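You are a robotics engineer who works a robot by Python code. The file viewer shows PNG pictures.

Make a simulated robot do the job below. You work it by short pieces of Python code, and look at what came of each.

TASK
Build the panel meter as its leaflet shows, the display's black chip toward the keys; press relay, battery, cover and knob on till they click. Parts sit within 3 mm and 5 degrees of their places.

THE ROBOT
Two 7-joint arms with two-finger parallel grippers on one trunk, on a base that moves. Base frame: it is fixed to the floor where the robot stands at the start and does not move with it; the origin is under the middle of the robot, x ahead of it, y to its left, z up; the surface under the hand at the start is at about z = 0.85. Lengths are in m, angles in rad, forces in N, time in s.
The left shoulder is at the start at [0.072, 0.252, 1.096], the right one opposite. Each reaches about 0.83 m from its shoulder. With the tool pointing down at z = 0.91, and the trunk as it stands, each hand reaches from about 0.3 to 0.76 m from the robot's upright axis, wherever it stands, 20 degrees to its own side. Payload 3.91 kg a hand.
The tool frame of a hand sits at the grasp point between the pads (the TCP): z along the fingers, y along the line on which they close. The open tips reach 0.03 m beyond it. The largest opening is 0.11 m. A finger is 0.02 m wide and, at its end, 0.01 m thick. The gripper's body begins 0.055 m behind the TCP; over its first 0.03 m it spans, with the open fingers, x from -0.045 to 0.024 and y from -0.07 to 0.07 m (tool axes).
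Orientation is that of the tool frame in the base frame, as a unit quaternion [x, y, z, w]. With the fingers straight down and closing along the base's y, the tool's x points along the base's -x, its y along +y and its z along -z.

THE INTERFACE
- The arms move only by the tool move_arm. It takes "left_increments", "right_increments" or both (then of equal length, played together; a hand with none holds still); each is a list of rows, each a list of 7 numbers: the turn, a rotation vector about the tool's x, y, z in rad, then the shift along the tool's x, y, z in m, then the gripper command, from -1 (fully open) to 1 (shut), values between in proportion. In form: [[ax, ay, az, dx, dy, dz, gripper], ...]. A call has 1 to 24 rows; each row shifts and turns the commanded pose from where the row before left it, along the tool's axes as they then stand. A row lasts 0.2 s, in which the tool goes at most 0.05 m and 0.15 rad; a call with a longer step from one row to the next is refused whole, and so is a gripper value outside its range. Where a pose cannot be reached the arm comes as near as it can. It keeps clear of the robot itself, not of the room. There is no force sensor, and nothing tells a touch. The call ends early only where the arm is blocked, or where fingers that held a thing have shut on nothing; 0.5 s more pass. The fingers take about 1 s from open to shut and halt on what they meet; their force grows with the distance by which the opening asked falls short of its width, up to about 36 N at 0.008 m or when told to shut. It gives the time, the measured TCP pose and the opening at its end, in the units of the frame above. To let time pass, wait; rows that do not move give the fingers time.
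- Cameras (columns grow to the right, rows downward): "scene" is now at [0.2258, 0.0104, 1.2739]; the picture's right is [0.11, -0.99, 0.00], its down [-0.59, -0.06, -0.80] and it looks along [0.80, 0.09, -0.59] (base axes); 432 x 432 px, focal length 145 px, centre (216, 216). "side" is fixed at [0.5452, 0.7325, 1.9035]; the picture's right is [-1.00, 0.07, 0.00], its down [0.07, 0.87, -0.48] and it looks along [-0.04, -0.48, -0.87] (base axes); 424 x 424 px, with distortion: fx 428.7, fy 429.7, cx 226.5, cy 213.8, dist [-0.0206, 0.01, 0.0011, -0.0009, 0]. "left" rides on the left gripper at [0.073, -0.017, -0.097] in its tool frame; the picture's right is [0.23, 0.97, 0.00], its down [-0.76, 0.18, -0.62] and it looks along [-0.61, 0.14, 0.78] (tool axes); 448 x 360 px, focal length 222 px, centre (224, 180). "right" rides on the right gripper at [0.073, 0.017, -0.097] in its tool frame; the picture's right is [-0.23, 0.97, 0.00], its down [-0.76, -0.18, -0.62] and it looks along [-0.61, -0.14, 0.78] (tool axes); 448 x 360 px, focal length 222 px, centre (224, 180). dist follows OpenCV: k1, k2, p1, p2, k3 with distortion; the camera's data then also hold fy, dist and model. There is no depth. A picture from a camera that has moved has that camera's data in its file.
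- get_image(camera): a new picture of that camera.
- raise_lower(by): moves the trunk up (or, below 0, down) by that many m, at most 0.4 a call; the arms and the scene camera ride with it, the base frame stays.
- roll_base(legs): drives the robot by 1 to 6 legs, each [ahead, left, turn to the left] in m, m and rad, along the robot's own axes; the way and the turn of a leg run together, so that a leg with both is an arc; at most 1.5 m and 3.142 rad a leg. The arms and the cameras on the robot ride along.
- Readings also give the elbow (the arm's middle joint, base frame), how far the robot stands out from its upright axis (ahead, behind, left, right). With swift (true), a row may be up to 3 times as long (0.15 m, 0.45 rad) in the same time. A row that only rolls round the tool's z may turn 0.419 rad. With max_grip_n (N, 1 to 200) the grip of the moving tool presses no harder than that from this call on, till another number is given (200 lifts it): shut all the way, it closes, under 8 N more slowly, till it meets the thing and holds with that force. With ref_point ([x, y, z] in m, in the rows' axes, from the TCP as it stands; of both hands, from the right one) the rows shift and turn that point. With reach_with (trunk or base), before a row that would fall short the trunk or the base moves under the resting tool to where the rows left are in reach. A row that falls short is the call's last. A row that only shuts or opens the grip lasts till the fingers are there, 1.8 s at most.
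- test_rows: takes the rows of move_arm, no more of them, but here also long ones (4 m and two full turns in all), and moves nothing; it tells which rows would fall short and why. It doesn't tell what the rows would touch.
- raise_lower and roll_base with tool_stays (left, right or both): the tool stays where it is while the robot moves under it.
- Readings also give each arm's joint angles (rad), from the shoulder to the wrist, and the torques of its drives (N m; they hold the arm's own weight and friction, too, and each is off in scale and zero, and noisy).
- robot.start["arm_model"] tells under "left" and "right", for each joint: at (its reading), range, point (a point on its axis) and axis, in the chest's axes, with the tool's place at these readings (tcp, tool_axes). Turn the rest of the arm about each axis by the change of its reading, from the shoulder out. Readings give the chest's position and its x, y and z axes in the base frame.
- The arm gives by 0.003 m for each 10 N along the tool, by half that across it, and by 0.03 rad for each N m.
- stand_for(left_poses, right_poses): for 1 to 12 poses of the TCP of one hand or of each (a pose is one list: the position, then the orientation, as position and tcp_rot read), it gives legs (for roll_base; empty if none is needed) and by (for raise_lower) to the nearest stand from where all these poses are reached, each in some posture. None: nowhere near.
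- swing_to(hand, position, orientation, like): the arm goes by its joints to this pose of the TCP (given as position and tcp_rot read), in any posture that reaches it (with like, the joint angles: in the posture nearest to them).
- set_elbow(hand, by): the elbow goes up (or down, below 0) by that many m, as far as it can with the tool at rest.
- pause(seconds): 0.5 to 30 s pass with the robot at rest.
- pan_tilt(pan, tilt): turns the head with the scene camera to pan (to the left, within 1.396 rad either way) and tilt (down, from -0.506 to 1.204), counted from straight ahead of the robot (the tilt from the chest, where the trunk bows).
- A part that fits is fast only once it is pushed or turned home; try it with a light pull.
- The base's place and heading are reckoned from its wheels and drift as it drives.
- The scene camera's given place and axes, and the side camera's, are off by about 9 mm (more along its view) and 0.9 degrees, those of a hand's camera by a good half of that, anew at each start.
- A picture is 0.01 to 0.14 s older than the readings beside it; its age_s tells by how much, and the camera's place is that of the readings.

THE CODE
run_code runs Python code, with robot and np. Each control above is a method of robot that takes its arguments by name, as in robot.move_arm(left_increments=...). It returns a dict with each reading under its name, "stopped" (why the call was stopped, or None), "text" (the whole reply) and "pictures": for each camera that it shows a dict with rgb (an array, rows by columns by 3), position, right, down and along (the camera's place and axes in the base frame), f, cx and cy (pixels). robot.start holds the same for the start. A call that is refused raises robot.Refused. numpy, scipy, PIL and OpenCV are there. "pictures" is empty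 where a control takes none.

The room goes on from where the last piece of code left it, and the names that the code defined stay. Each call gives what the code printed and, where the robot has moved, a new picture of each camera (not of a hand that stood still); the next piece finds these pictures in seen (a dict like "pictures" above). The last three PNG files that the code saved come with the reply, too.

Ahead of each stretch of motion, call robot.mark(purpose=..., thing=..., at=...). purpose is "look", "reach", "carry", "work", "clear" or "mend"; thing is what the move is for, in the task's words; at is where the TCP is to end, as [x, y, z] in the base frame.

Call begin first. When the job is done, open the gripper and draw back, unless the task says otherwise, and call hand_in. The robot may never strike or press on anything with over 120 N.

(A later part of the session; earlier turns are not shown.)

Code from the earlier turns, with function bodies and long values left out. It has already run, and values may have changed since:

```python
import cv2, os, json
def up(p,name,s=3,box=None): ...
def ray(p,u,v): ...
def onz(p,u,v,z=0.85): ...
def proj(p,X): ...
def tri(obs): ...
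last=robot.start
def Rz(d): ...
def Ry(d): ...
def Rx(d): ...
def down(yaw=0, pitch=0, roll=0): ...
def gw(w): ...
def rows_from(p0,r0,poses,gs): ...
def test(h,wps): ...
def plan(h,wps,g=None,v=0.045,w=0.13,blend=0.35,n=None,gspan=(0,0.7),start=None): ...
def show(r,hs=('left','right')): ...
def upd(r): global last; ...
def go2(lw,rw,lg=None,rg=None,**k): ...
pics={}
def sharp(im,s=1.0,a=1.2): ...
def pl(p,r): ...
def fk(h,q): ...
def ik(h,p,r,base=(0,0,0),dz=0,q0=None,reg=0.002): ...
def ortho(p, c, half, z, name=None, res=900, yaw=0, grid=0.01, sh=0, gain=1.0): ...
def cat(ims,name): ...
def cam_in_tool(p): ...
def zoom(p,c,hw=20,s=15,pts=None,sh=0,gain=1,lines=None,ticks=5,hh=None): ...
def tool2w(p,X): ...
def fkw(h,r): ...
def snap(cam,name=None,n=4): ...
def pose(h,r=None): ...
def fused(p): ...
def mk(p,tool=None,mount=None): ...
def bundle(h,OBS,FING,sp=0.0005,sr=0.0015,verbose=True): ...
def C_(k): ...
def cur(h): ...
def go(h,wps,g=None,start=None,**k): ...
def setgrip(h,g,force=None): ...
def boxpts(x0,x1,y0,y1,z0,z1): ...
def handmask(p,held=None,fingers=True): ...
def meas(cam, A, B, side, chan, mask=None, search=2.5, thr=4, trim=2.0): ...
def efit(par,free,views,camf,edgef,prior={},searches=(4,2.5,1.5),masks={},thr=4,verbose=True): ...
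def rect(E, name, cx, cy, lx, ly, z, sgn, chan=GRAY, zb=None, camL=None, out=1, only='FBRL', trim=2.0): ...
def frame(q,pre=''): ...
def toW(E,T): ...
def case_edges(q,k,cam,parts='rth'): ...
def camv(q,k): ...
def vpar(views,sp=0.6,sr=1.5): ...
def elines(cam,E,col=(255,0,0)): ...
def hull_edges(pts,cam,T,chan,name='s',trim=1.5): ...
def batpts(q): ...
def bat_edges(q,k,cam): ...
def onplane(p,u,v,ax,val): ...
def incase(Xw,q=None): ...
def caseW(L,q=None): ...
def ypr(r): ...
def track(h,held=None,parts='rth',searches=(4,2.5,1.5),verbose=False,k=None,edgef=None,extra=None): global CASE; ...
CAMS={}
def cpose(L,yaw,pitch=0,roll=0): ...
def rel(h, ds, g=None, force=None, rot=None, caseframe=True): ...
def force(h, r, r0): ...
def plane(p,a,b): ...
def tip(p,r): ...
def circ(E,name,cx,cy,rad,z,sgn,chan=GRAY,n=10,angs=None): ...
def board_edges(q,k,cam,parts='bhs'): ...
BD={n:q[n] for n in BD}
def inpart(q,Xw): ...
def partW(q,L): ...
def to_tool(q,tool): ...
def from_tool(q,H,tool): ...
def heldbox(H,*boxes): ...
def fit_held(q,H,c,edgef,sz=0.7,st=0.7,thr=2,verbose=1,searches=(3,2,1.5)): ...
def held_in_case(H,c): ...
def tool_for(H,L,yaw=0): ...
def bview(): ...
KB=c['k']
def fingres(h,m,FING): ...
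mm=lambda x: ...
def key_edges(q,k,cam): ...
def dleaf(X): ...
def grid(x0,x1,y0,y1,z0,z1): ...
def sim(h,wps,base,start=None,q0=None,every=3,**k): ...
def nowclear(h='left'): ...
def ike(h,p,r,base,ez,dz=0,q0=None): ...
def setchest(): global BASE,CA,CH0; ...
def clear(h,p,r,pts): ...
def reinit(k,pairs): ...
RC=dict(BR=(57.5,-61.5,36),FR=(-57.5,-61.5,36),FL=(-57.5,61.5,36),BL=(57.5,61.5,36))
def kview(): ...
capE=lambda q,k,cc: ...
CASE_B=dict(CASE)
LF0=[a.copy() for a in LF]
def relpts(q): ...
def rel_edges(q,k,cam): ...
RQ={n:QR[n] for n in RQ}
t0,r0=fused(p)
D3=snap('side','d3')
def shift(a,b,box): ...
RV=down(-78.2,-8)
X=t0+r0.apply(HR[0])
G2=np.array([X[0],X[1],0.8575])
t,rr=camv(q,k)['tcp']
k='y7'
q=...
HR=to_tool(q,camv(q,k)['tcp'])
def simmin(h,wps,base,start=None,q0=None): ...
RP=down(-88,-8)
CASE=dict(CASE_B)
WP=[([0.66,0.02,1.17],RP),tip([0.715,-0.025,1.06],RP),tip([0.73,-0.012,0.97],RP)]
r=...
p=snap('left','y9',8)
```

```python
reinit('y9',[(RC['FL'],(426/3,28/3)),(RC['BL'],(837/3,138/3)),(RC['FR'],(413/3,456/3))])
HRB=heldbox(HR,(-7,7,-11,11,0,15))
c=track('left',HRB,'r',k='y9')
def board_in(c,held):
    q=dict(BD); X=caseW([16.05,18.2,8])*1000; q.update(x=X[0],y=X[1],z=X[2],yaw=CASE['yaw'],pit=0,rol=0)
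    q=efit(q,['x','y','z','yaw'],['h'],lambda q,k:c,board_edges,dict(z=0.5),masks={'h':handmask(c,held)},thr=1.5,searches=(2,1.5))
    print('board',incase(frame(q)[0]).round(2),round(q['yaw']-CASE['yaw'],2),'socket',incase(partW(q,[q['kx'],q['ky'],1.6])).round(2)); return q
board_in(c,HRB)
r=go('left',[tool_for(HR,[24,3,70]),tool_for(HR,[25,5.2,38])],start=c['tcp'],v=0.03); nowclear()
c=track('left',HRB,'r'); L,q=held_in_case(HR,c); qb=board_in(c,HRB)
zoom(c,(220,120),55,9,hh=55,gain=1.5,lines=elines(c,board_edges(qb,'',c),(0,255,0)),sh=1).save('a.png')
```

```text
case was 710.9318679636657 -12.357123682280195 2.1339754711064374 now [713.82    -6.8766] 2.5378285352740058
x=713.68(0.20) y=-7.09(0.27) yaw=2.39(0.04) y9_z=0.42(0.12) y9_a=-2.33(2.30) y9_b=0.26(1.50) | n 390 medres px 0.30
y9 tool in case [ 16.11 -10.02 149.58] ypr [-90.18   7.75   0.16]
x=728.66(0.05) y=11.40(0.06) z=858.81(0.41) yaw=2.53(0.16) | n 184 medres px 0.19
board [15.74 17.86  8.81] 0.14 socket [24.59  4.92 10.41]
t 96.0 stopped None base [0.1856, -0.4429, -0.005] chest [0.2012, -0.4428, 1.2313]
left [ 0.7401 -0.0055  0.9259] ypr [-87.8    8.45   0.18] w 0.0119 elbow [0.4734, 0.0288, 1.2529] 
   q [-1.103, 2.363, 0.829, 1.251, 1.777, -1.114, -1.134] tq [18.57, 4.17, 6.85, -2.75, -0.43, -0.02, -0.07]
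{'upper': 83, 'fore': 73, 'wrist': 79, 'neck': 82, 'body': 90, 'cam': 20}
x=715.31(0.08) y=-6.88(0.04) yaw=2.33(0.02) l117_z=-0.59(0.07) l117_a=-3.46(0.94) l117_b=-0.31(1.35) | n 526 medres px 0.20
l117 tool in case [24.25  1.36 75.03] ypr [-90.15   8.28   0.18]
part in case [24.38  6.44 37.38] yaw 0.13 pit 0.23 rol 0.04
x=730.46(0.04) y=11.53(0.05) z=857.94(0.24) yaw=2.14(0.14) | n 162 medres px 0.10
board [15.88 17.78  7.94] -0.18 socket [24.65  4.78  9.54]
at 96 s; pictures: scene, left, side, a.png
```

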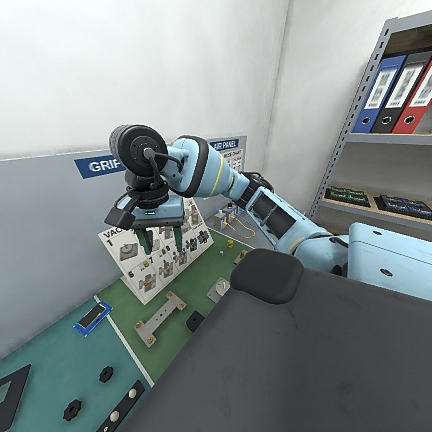

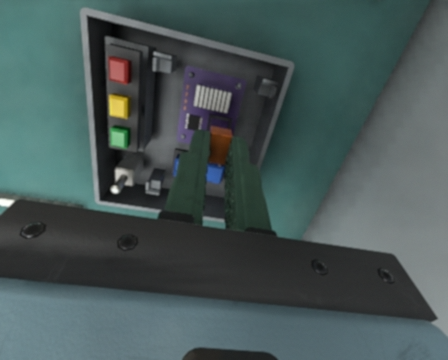

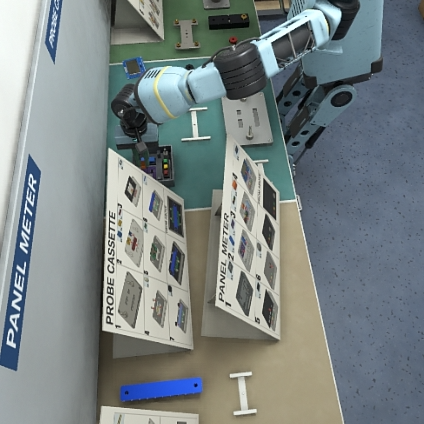

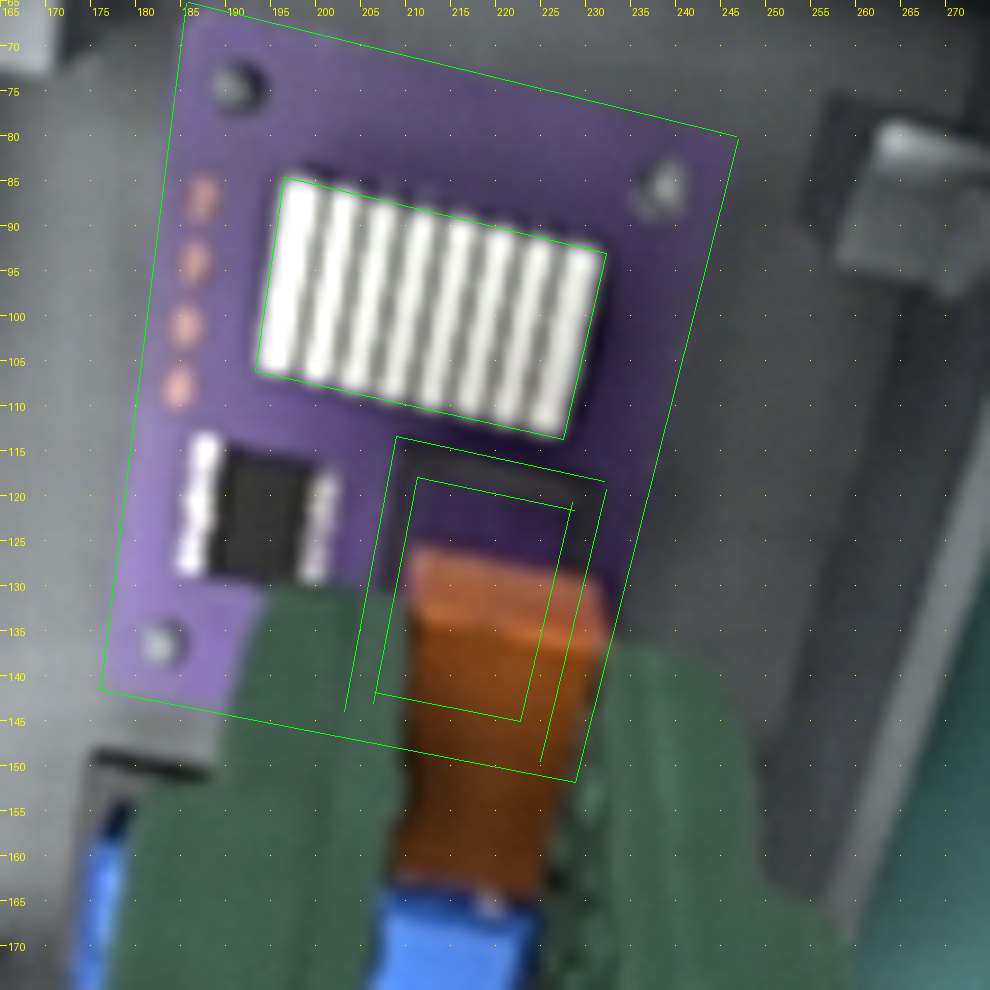

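```python
rel('left',[[0.35,-1.2,-7],[0,0,-9],[0,0,-6]]); nowclear()
def yview():
    c=track('left',HRB,'r'); L,q=held_in_case(HR,c); qb=board_in(c,HRB)
    zoom(c,(220,130),32,14,hh=28,gain=2.0,sh=1,lines=[(proj(c,partW(qb,[[9-6.9,-20,4.3],[9-6.9,-2.6,4.3],[9+6.9,-2.6,4.3],[9+6.9,-20,4.3]])),(0,255,0))]).save('a.png'); return c,L
c,L=yview()
```

```text
t 97.0 stopped None base [0.1857, -0.4429, -0.005] chest [0.2013, -0.4429, 1.2313]
left [ 0.7401 -0.0068  0.9044] ypr [-87.83   8.47   0.21] w 0.0119 elbow [0.4773, 0.02, 1.2423] 
   q [-1.15, 2.381, 0.827, 1.223, 1.775, -1.075, -1.134] tq [18.84, 4.1, 6.34, -3.18, -0.28, -0.03, -0.14]
{'upper': 73, 'fore': 64, 'wrist': 78, 'neck': 84, 'body': 91, 'cam': 19}
x=715.31(0.10) y=-7.10(0.02) yaw=2.33(0.02) l118_z=-0.75(0.08) l118_a=-1.37(1.04) l118_b=-1.24(2.14) | n 516 medres px 0.20
l118 tool in case [24.36  0.12 53.37] ypr [-90.16   8.43   0.27]
part in case [24.55  5.31 15.73] yaw 0.12 pit 0.14 rol 0.19
x=730.48(0.04) y=11.33(0.04) z=857.63(0.21) yaw=2.16(0.13) | n 163 medres px 0.12
board [15.91 17.79  7.63] -0.17 socket [24.69  4.8   9.23]
at 97 s; pictures: scene, left, side, a.png
```

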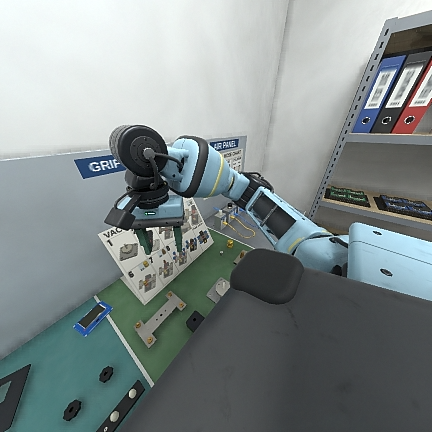

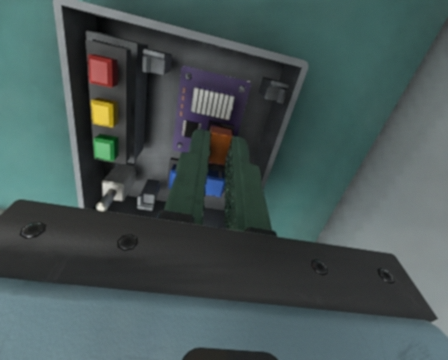

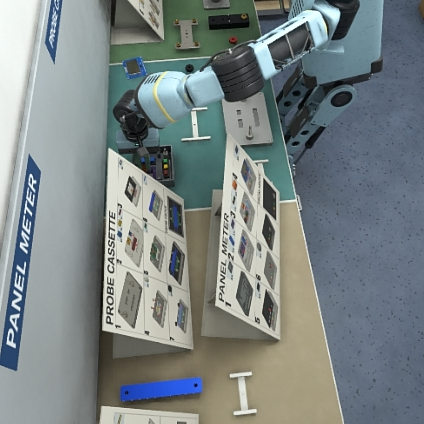

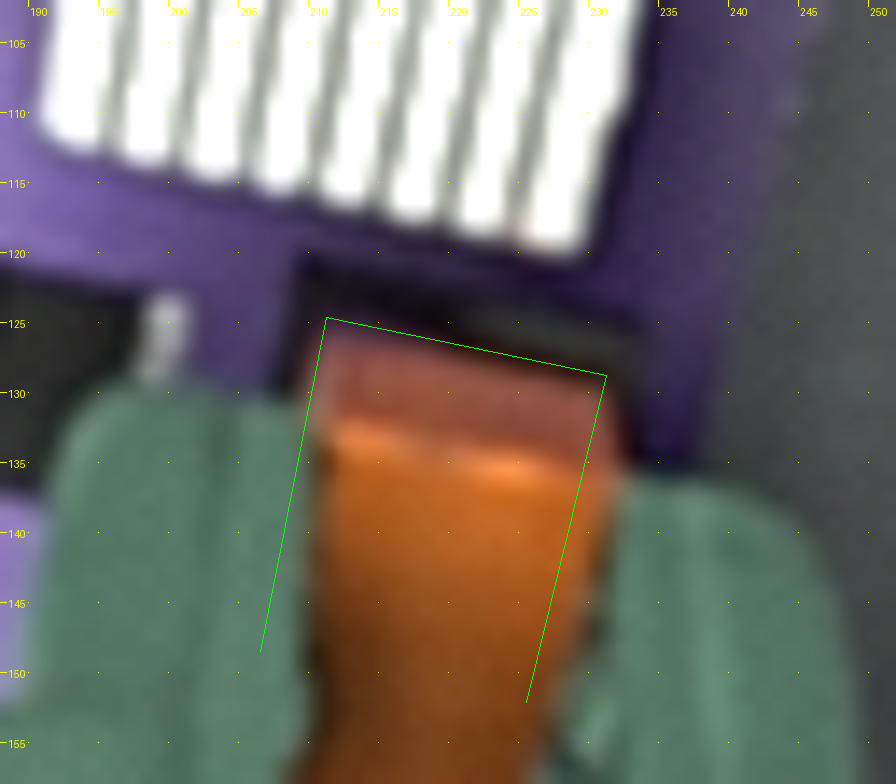

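```python
ref=dict(last)
rel('left',[[0.25,-0.45,-2],[0,0,-2],[0,0,-2]])
c,L=yview(); print(force('left',last,ref))
```

```text
t 98.0 stopped None base [0.1856, -0.4429, -0.005] chest [0.2013, -0.4429, 1.2313]
left [ 0.7391 -0.007   0.8984] ypr [-87.85   8.46   0.2 ] w 0.0119 elbow [0.4781, 0.0188, 1.2399] 
   q [-1.162, 2.386, 0.827, 1.216, 1.775, -1.066, -1.134] tq [19.1, 3.09, 6.14, -2.99, -0.36, -0.1, -0.12]
x=714.32(0.08) y=-7.39(0.02) yaw=2.36(0.02) l119_z=-0.24(0.08) l119_a=-1.31(0.97) l119_b=-1.02(1.92) | n 524 medres px 0.19
l119 tool in case [24.22 -0.15 47.86] ypr [-90.16   8.42   0.25]
part in case [24.4   5.03 10.22] yaw 0.11 pit 0.16 rol 0.18
x=729.16(0.04) y=11.29(0.04) z=857.37(0.21) yaw=2.12(0.12) | n 164 medres px 0.13
board [15.6  18.05  7.37] -0.24 socket [24.36  5.05  8.97]
[ 0.3925 -0.5445 -0.3278]
at 98 s; pictures: scene, left, side, a.png
```

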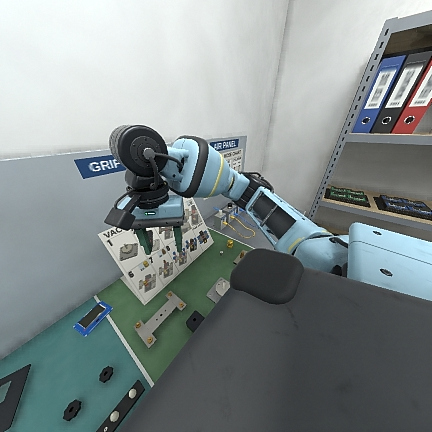

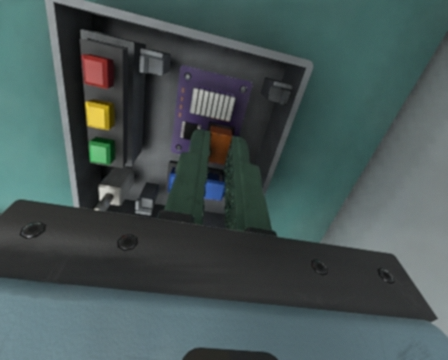

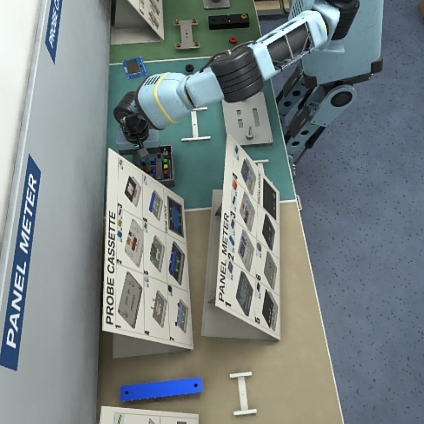

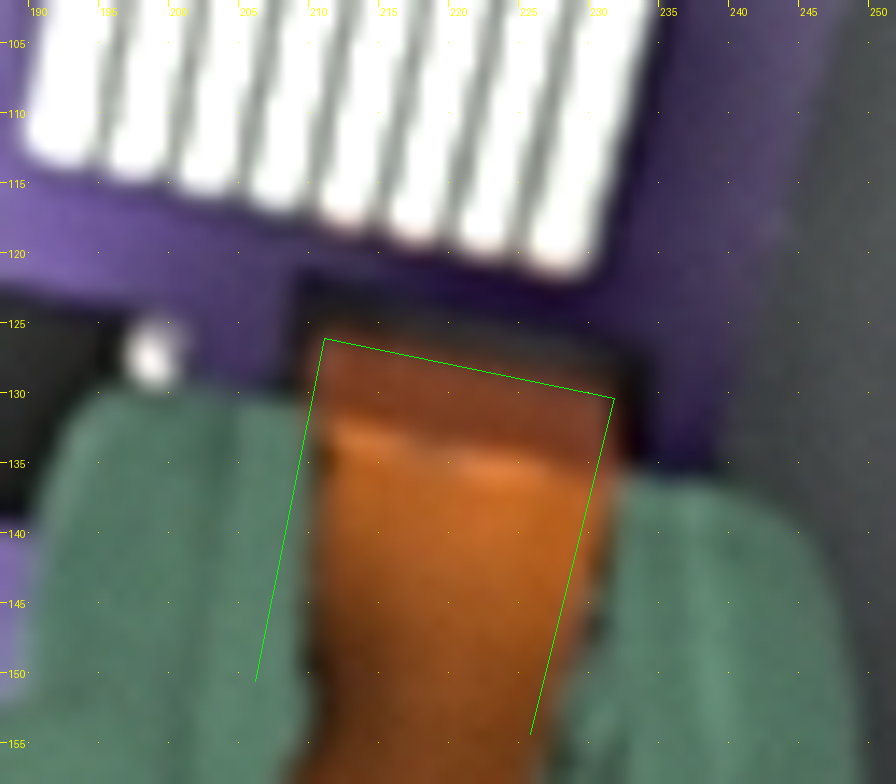

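```python
robot.mark(purpose='work',thing='relay',at=list(map(float,caseW([24.3,-0.1,46.7]))))
r=rel('left',[[0,0,-2],[0,0,-3],[0,0,-3],[0,0,-3]])
c,L=yview(); print(force('left',last,ref))
```

```text
t 99.0 stopped None base [0.1856, -0.4429, -0.005] chest [0.1982, -0.4436, 1.2308]
left [ 0.7397 -0.0073  0.8948] ypr [-87.7    8.63   0.47] w 0.0119 elbow [0.4802, 0.0129, 1.2434] 
   q [-1.152, 2.414, 0.766, 1.199, 1.822, -1.028, -1.145] tq [11.35, 3.56, 3.35, -0.76, 0.13, 0.46, -0.11]
x=714.68(0.08) y=-7.21(0.02) yaw=2.28(0.02) l120_z=0.27(0.08) l120_a=-1.77(1.00) l120_b=-1.01(1.90) | n 518 medres px 0.10
l120 tool in case [25.08 -0.79 45.57] ypr [-89.97   8.53   0.5 ]
part in case [25.41  4.45  7.94] yaw 0.27 pit -0.09 rol 0.29
x=730.24(0.03) y=11.24(0.04) z=857.43(0.20) yaw=2.04(0.11) | n 166 medres px 0.13
board [16.29 17.82  7.43] -0.24 socket [25.05  4.82  9.03]
[-0.98    0.4563 15.7565]
at 99 s; pictures: scene, side, a.png
```

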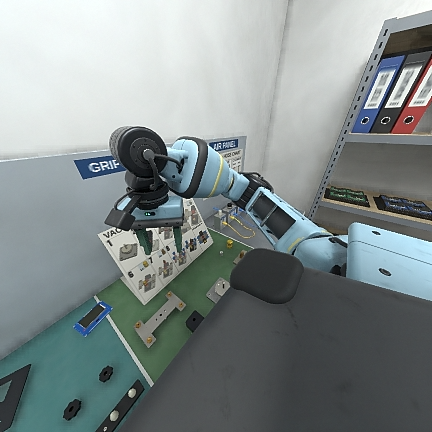

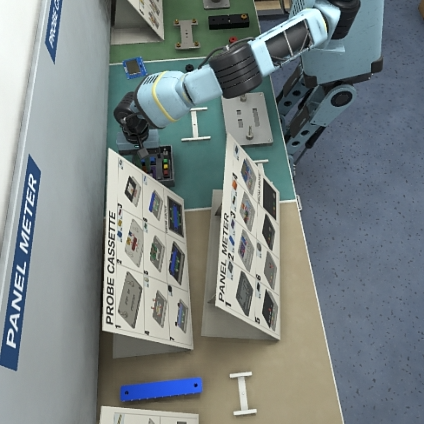

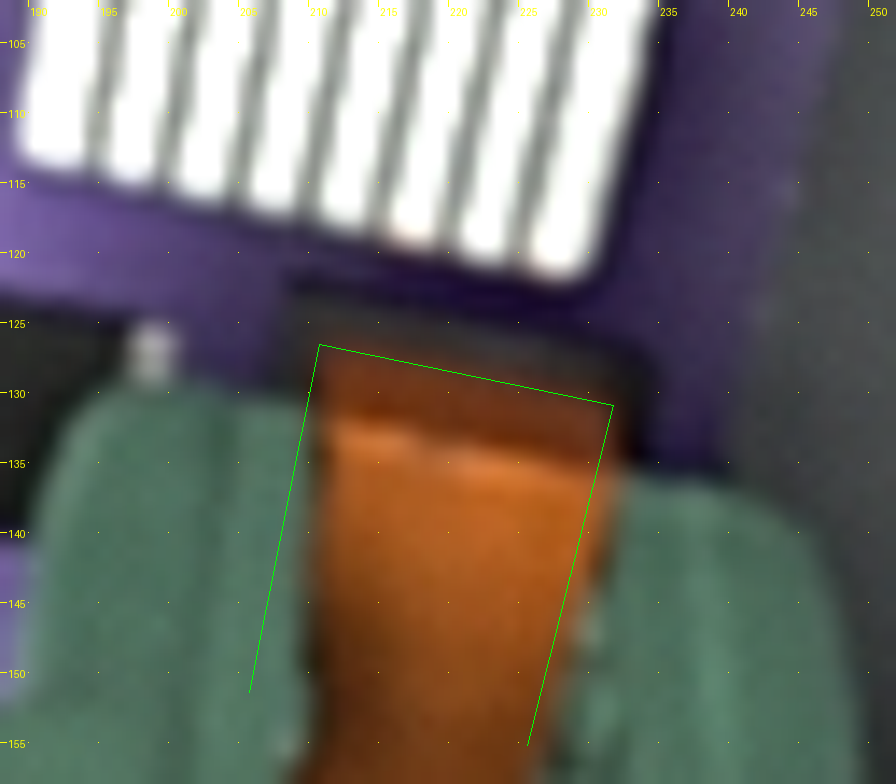

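```python
cpress=c
r=rel('left',[[0,0,5],[0,0,3.5],[0,0,1.7]])
c,L=yview(); print(force('left',last,ref))
print('board shift in the picture',shift(cpress,c,(182,70,245,125)),'keys',shift(cpress,c,(80,50,120,165)))
```

```text
t 99.9 stopped None base [0.1856, -0.4429, -0.005] chest [0.2002, -0.4435, 1.2301]
left [ 0.7391 -0.0067  0.8972] ypr [-87.74   8.53   0.21] w 0.0119 elbow [0.4808, 0.0135, 1.2451] 
   q [-1.14, 2.407, 0.764, 1.211, 1.822, -1.035, -1.143] tq [18.36, 3.73, 5.89, -3.79, -0.4, -0.15, -0.21]
x=714.44(0.08) y=-7.45(0.02) yaw=2.38(0.02) l121_z=0.17(0.08) l121_a=-2.09(1.02) l121_b=-1.05(1.95) | n 522 medres px 0.20
l121 tool in case [24.53 -0.07 47.85] ypr [-90.11   8.41   0.25]
part in case [24.7   5.1  10.21] yaw 0.16 pit 0.16 rol 0.17
x=729.30(0.03) y=11.63(0.04) z=859.90(0.22) yaw=2.18(0.12) | n 164 medres px 0.14
board [15.64 18.44  9.9 ] -0.2 socket [24.41  5.45 11.5 ]
[ 0.055  -1.1277  0.5244]
board shift in the picture [-0.1548  0.0943] keys [3.7903 0.4955]
at 100 s; pictures: scene, side, a.png
```

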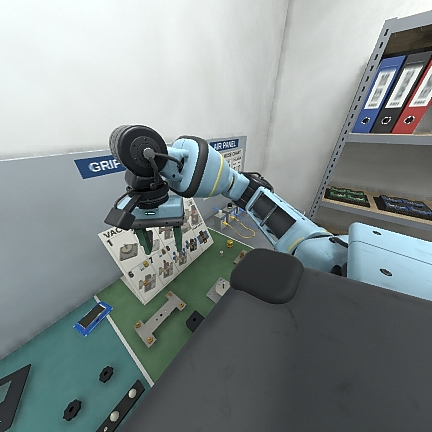

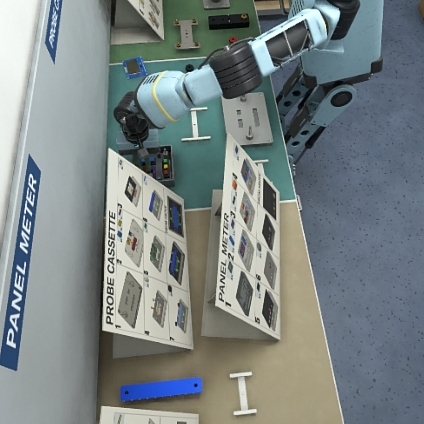

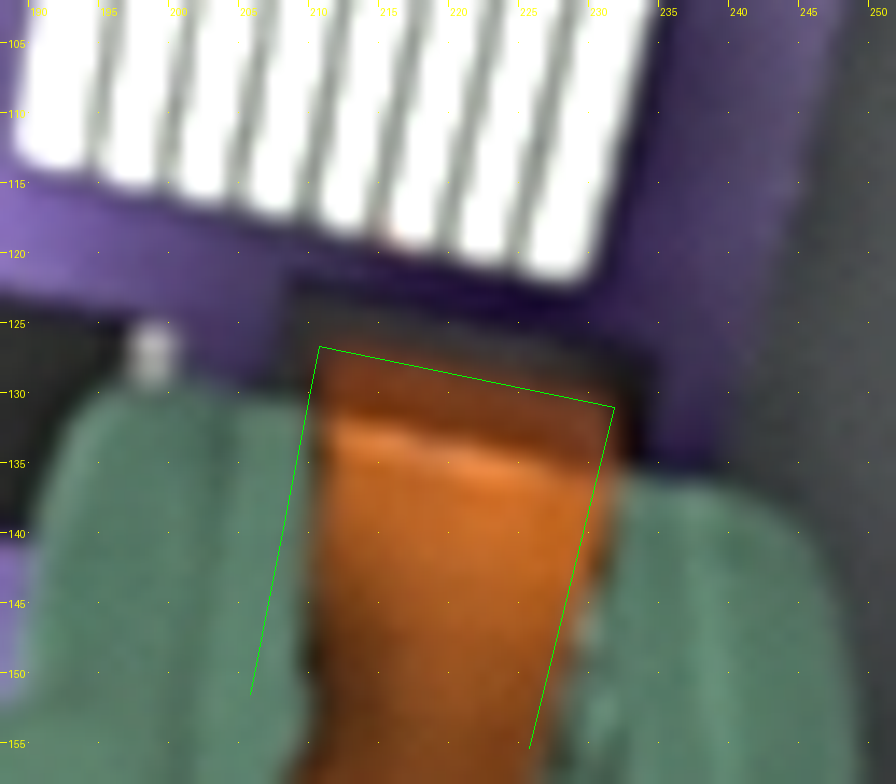

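```python
robot.mark(purpose='clear',thing='relay',at=[0.30,0.10,1.19])
r=rel('left',[[0.2,-0.1,-1.6],[0,0,-1.6]])
setgrip('left',gw(0.019))
r=rel('left',[[0,-1,10],[0,-3,25],[-3,-5,35]])
c=track('left',None,'r'); qb=board_in(c,None)
zoom(c,(195,105),105,6,hh=95,gain=1.4,sh=1).save('a.png')
WP=[([0.68,-0.04,1.12],RP),([0.50,-0.04,1.19],down(-60,0)),([0.30,0.10,1.19],down(-30,0))]
sim('left',WP,BASE); print(test('left',WP)['text'])
```

```text
t 100.6 stopped None base [0.1857, -0.4429, -0.005] chest [0.1999, -0.4435, 1.2303]
left [ 0.7392 -0.0076  0.8958] ypr [-87.8    8.49   0.43] w 0.0119 elbow [0.4832, 0.0162, 1.2439] 
   q [-1.145, 2.409, 0.764, 1.211, 1.819, -1.028, -1.14] tq [16.16, 4.38, 5.54, -2.59, -0.08, -0.07, -0.03]
t 101.2 stopped None base [0.1857, -0.4429, -0.005] chest [0.2002, -0.4434, 1.2302]
left [ 0.7392 -0.0081  0.8936] ypr [-88.26   8.5    0.39] w 0.0185 elbow [0.4815, 0.0154, 1.2447] 
   q [-1.147, 2.409, 0.764, 1.213, 1.817, -1.023, -1.147] tq [19.19, 3.5, 6.47, -3.5, -0.3, -0.14, -0.23]
t 102.3 stopped None base [0.1856, -0.4429, -0.005] chest [0.1999, -0.4435, 1.2302]
left [ 0.7379 -0.0171  0.9622] ypr [-88.19   8.55   0.44] w 0.0185 elbow [0.4669, 0.0263, 1.2799] 
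   q [-0.988, 2.374, 0.763, 1.316, 1.824, -1.14, -1.117] tq [18.03, 5.67, 7.36, -3.89, -0.23, -0.15, -0.18]
x=714.86(0.14) y=-7.24(0.13) yaw=2.38(0.03) l122_z=0.07(0.08) l122_a=-2.12(1.49) l122_b=0.52(1.45) | n 462 medres px 0.20
l122 tool in case [ 22.63 -10.37 112.77] ypr [-90.6    8.42   0.41]
x=729.52(0.04) y=11.30(0.04) z=857.76(0.26) yaw=1.91(0.13) | n 181 medres px 0.10
board [15.42 17.92  7.76] -0.47 socket [24.13  4.88  9.36]
0 [ 0.731 -0.02   0.982] 0.0 [-0.93  2.35  0.76  1.37  1.82 -1.17 -1.09] el [0.46 0.03 1.29] {'upper': 122, 'fore': 109, 'wrist': 107, 'neck': 100, 'body': 104, 'cam': 52}
3 [ 0.685 -0.037  1.103] 0.0 [-0.62  2.25  0.77  1.61  1.86 -1.41 -1.01] el [0.41 0.06 1.35] {'upper': 184, 'fore': 172, 'wrist': 201, 'neck': 166, 'body': 130, 'cam': 147}
6 [ 0.576 -0.04   1.161] 0.0 [-0.29  1.96  0.75  1.97  1.89 -1.63 -0.61] el [0.31 0.11 1.34] {'upper': 216, 'fore': 178, 'wrist': 220, 'neck': 173, 'body': 148, 'cam': 147}
9 [ 0.46  -0.012  1.19 ] 0.0 [ 0.83  1.92 -0.2   2.23  2.04 -1.68 -0.39] el [0.19 0.12 1.33] {'upper': 283, 'fore': 212, 'wrist': 224, 'neck': 170, 'body': 131, 'cam': 187}
12 [0.353 0.063 1.19 ] 0.0 [ 1.28  2.35 -0.78  2.27  2.1  -1.59 -0.59] el [0.05 0.06 1.36] {'upper': 327, 'fore': 277, 'wrist': 246, 'neck': 198, 'body': 155, 'cam': 262}
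14 [0.3  0.1  1.19] 0.0 [ 1.38  2.5  -0.93  2.22  2.07 -1.61 -0.68] el [0.   0.03 1.35] {'upper': 327, 'fore': 312, 'wrist': 275, 'neck': 235, 'body': 198, 'cam': 310}
min {'upper': 122, 'fore': 109, 'wrist': 107, 'neck': 100, 'body': 104, 'cam': 52}
every row is in reach
at 102 s; pictures: scene, left, side, a.png
```

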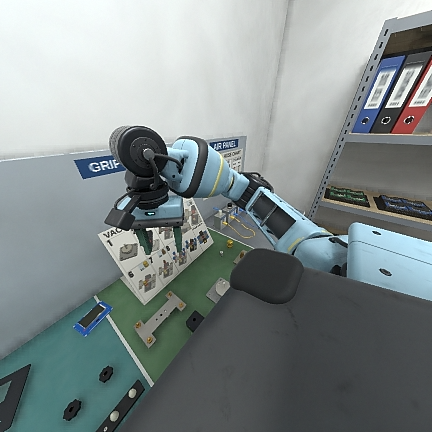

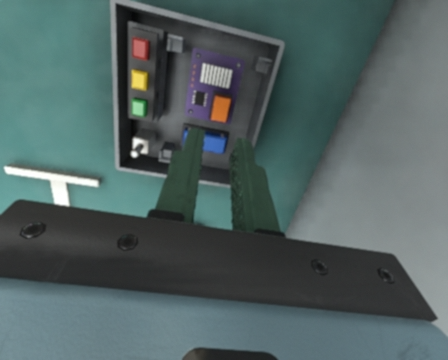

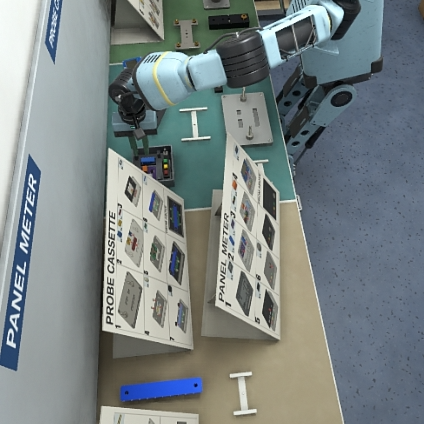

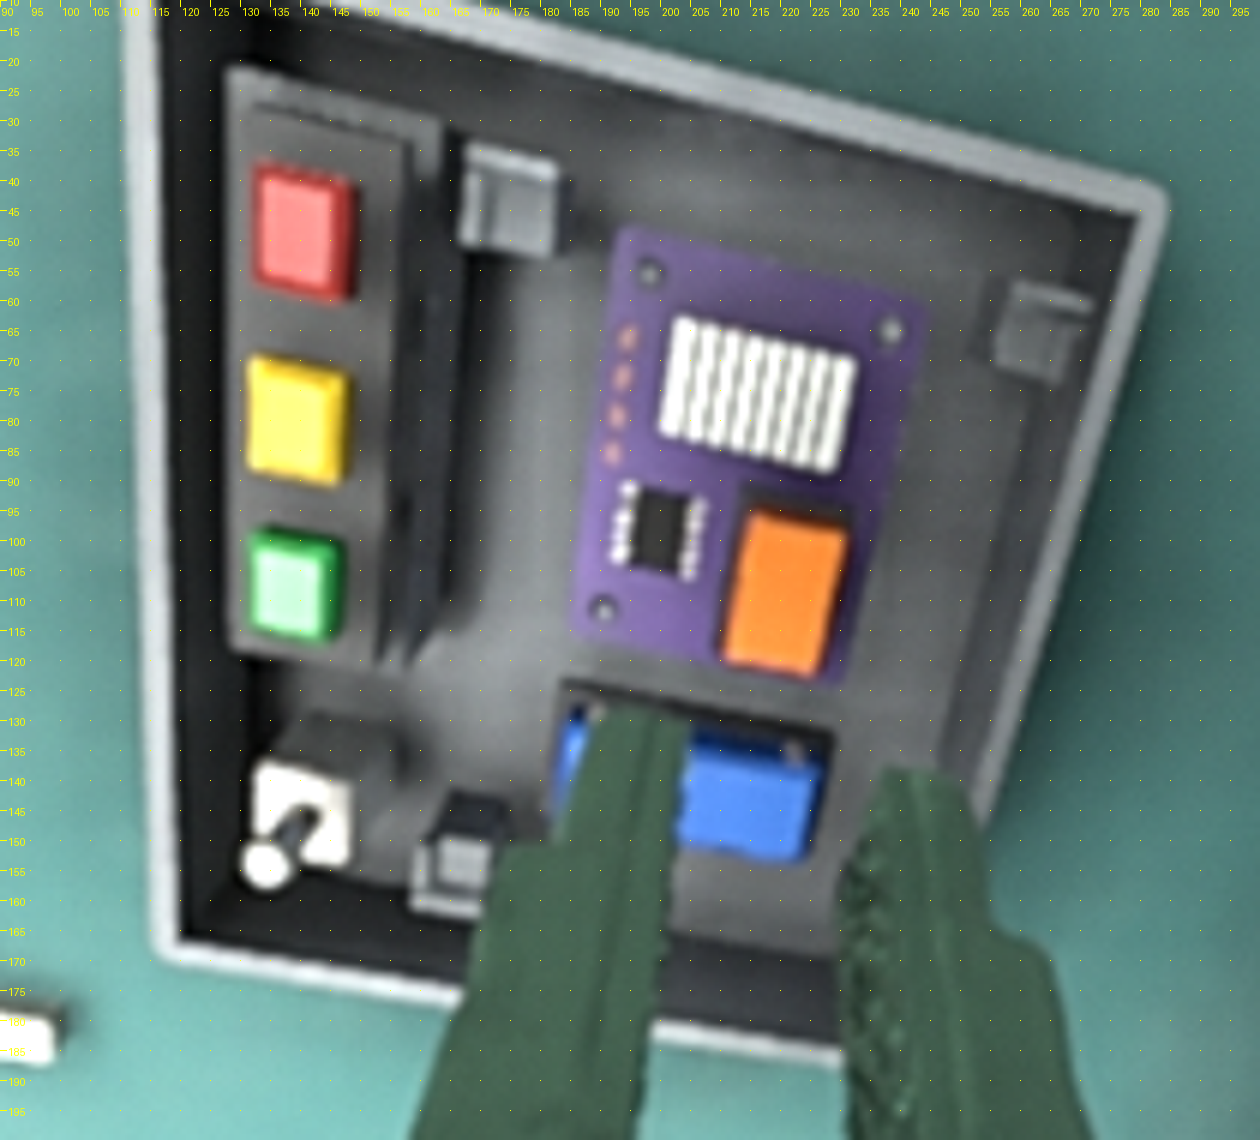

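```python
snap('right','rpark3')
r=go('left',WP,g=-1); nowclear()
robot.mark(purpose='reach',thing='display',at=[0.78,-0.44,0.885])
if r and not r['stopped']:
    r=upd(robot.roll_base(legs=[[0.0,0.36,0]])); show(r,())
    if not r['stopped']:
        r=upd(robot.raise_lower(by=-0.12)); show(r); setchest(); nowclear()
p=snap('right','e0'); up(p,'a.png',3); zoom(pics['rpark3'],(405,35),42,10,hh=35).save('b.png')
```

```text
t 106.4 stopped None base [0.1857, -0.4429, -0.005] chest [0.2005, -0.4435, 1.23]
left [0.3003 0.098  1.1917] ypr [-29.75  -0.08  -0.35] w 0.1097 elbow [-0.0007, 0.0367, 1.338] 
   q [1.443, 2.466, -0.929, 2.218, 2.054, -1.677, -0.639] tq [-5.07, 7.07, 7.04, -3.36, -0.24, -0.01, -0.06]
{'upper': 327, 'fore': 309, 'wrist': 276, 'neck': 236, 'body': 199, 'cam': 311}
t 110.2 stopped None base [0.191, -0.0729, -0.008] chest [0.2015, -0.0715, 1.23]
t 112.2 stopped None base [0.191, -0.0726, -0.008] chest [0.2426, -0.0705, 1.1042]
left [0.3031 0.4703 1.0729] ypr [-30.25   0.21  -0.43] w 0.1097 elbow [0.0186, 0.3858, 1.1885] 
   q [1.792, 2.557, -0.937, 2.224, 2.063, -1.77, -0.723] tq [-5.07, 6.46, 6.87, -3.46, -0.23, 0.02, -0.14]
right [ 0.5587 -0.2661  1.0693] ypr [-45.14  -0.03   0.22] w 0.0598 elbow [0.5144, -0.5373, 1.1179] 
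   q [2.128, 0.768, -1.019, 2.192, -1.196, 2.009, -0.846] tq [10.85, 0.65, 3.14, -4.36, 0.09, -0.45, -0.18]
{'upper': 135, 'fore': 273, 'wrist': 228, 'neck': 208, 'body': 176, 'cam': 291}
at 112 s; pictures: scene, right, left, side, a.png, b.png
```

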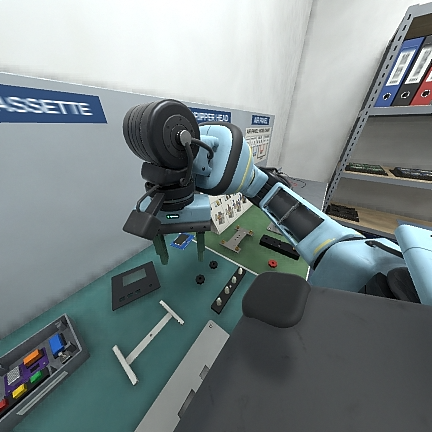

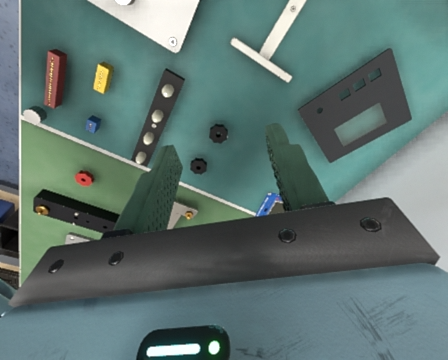

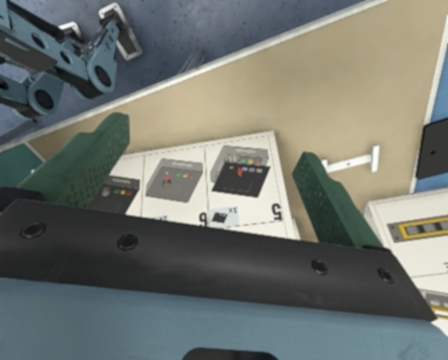

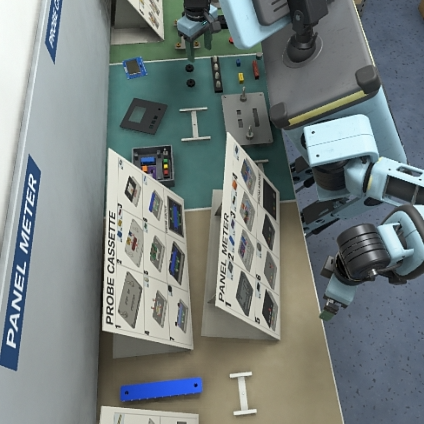

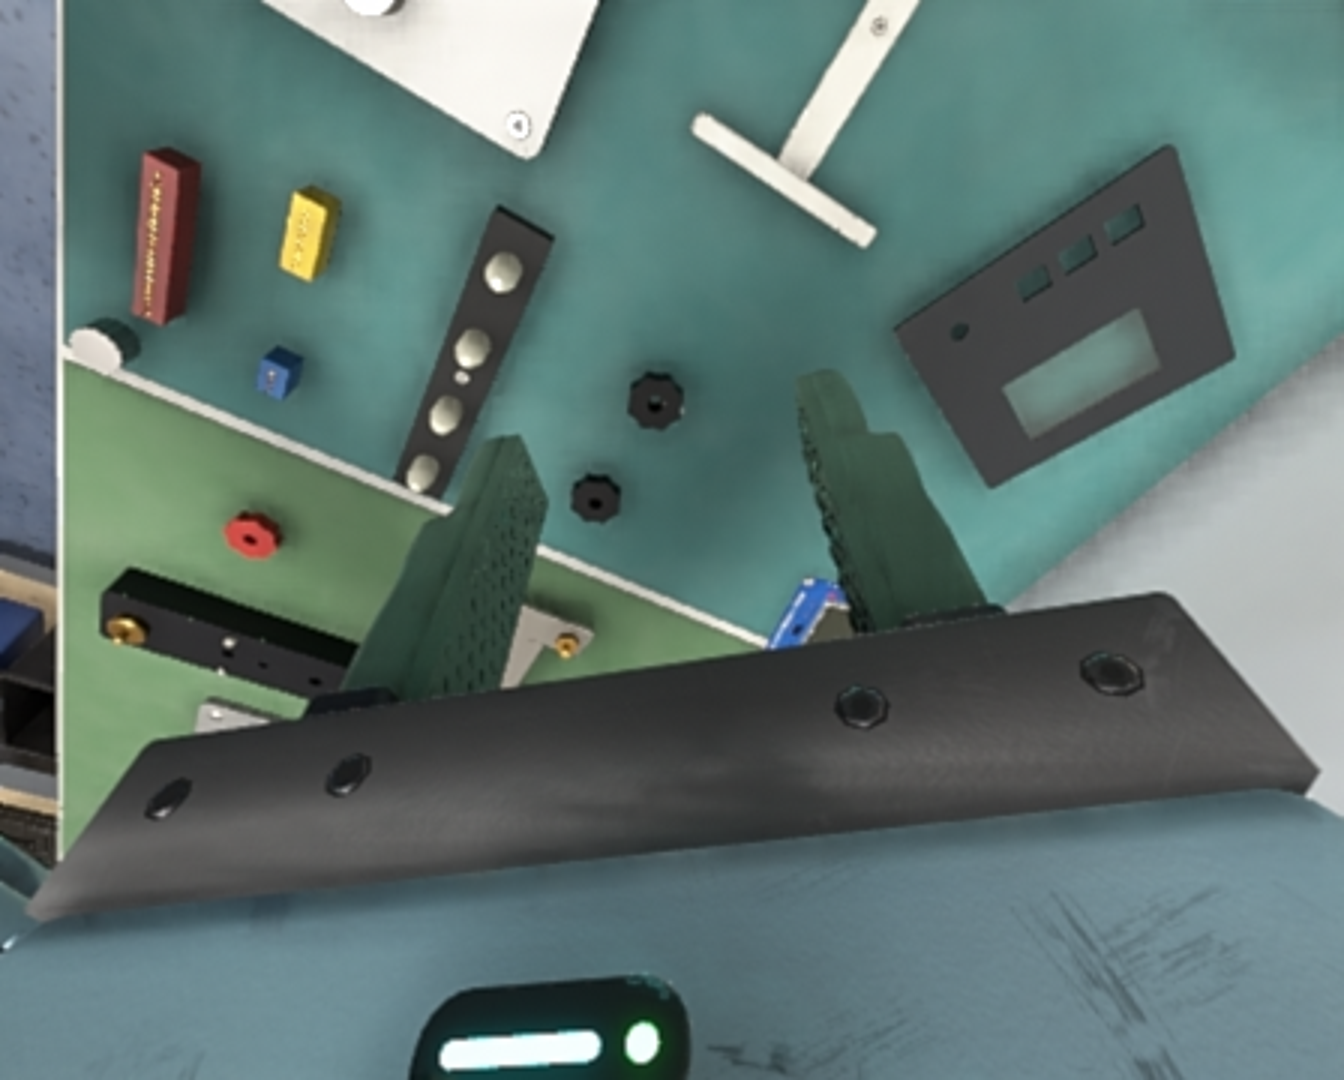

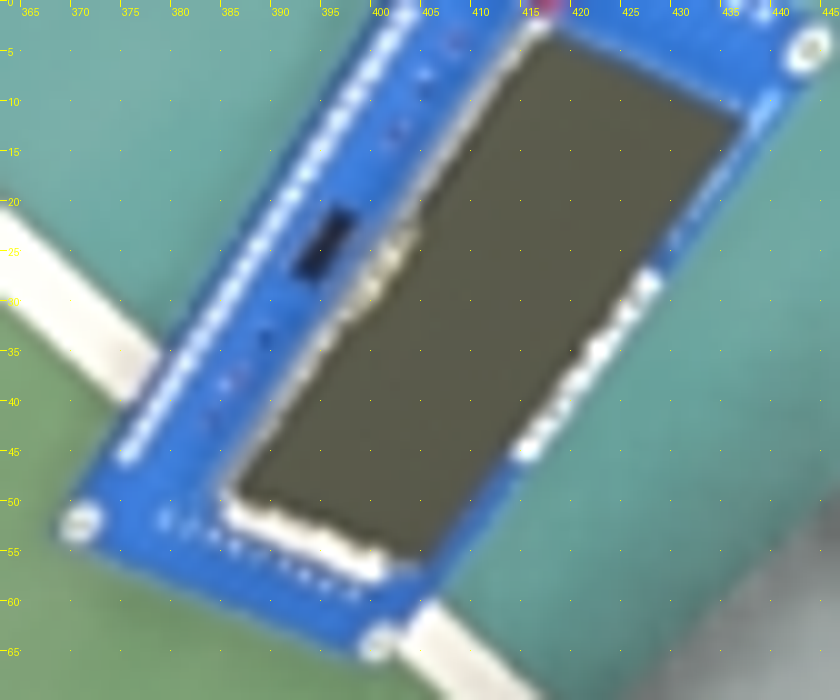

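```python
ce=C_('e0'); c3=C_('rpark3')
a=onz(c3,371,52.3,0.852);b=onz(c3,400.8,64.3,0.852);c_=onz(c3,443.7,5,0.852); print(a,b,c_,(a+c_)/2,np.linalg.norm(b-a),np.linalg.norm(c_-b),np.degrees(np.arctan2(*(c_-b)[[1,0]]))-90)
print('FL screw now',onz(ce,809/3,583/3,0.852),'then',a+c_-b)
print('wall',onz(ce,1020/3,602/3,0.85),onz(ce,1340/3,340/3,0.85))
print('L4',onz(c3,303,67,0.85))
for yaw in(20,15,-70):
    q,e,pts=ike('right',[0.775,-0.44,0.886],down(yaw),BASE,1.09,q0=[2.1,0.9,-1.6,1.3,-1.6,1.5,-2.9 if yaw>0 else -1.4]); print(yaw,round(e,4),q.round(2),pts[3])
ortho(c3,((a+c_)/2)[:2],0.06,0.852,'a.png',res=800,yaw=18)
cat([ortho(CAMS[k][0],caseW([16,0,0],CAMS[k][1]),0.056,0.85+z,res=780,yaw=CAMS[k][1]['yaw'],gain=1.3,sh=0.8) for k,z in((KB,0.029),('l122',0.029))],'b.png')
```

```text
[ 0.7699 -0.4909  0.852 ] [ 0.8313 -0.4742  0.852 ] [ 0.8082 -0.3906  0.852 ] [ 0.789  -0.4407  0.852 ] 0.06362476907918702 0.08670256167521635 15.4545955577684
FL screw now [ 0.7475 -0.3971  0.852 ] then [ 0.7468 -0.4073  0.852 ]
wall [ 0.8783 -0.3372  0.85  ] [ 0.8684 -0.132   0.85  ]
L4 [ 0.6881 -0.5706  0.85  ]
20 0.0 [ 2.09  0.87 -1.61  1.38 -1.56  1.52 -2.99] [ 0.4914 -0.5609  1.09  ]
15 0.0 [ 2.09  0.87 -1.61  1.38 -1.56  1.52 -2.9 ] [ 0.4914 -0.5609  1.09  ]
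-70 0.0 [ 2.09  0.87 -1.61  1.38 -1.56  1.52 -1.42] [ 0.4914 -0.5609  1.09  ]
at 112 s; pictures: a.png, b.png
```

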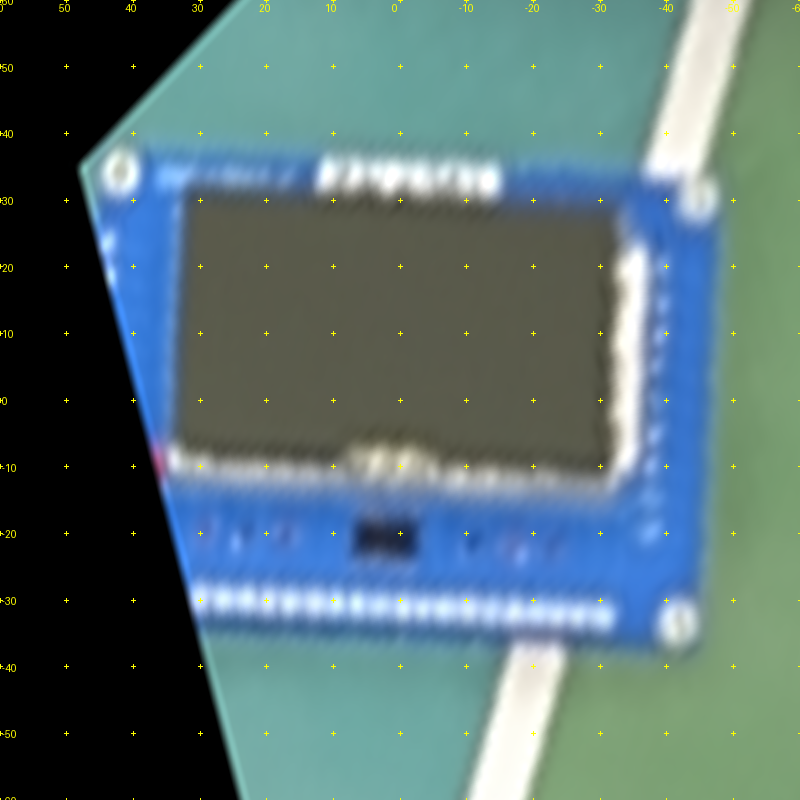

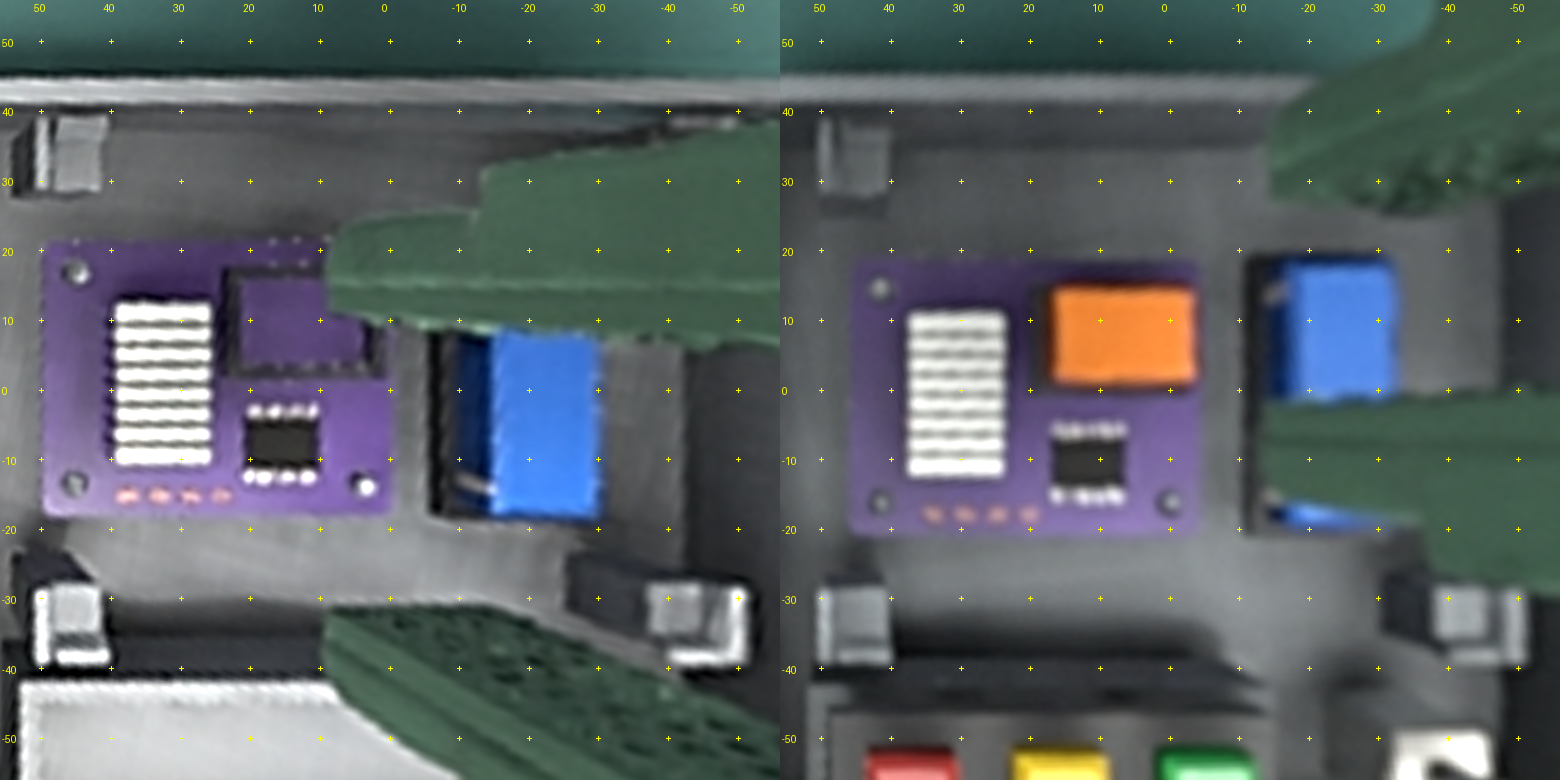

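```python
LF=[a+[0.003,0.005,0] for a in LF0]+[np.array([[0.689,-0.56,0.85],[0.70,-0.98,0.85],[0.84,-0.556,1.11]]),np.array([[0.862,0.0,0.85],[0.89,-0.7,0.85],[0.862,0.0,1.35]])]
WP=[([0.72,-0.39,1.0],down(-5)),([0.787,-0.43,0.94],down(14))]
print(test('right',WP+[([0.796,-0.429,0.884],down(15.7))])['text'])
if simmin('right',WP,BASE)>10: r=go('right',WP,g=gw(0.08))
p=snap('right','e1'); up(p,'a.png',3); cat([ortho(C_('e1'),(0.7897,-0.4305),0.06,z,res=750,yaw=15.5) for z in(0.8525,0.86)],'b.png')
```

```text
every row is in reach
{'upper': 197, 'fore': 68, 'wrist': 32, 'neck': 52, 'body': 43, 'cam': 125} err 0.0 [ 1.95  0.8  -1.22  1.33 -1.73  1.79 -2.9 ] [ 0.51 -0.54  1.07]
t 114.5 stopped None base [0.191, -0.0726, -0.008] chest [0.2437, -0.0707, 1.1046]
right [ 0.7861 -0.431   0.9412] ypr [14.11  0.   -0.13] w 0.0798 elbow [0.5017, -0.5506, 1.0959] 
   q [2.091, 0.831, -1.443, 1.339, -1.604, 1.689, -2.889] tq [15.51, -0.17, 4.59, -2.04, 0.06, -0.47, -0.03]
at 114 s; pictures: scene, right, side, a.png, b.png
```

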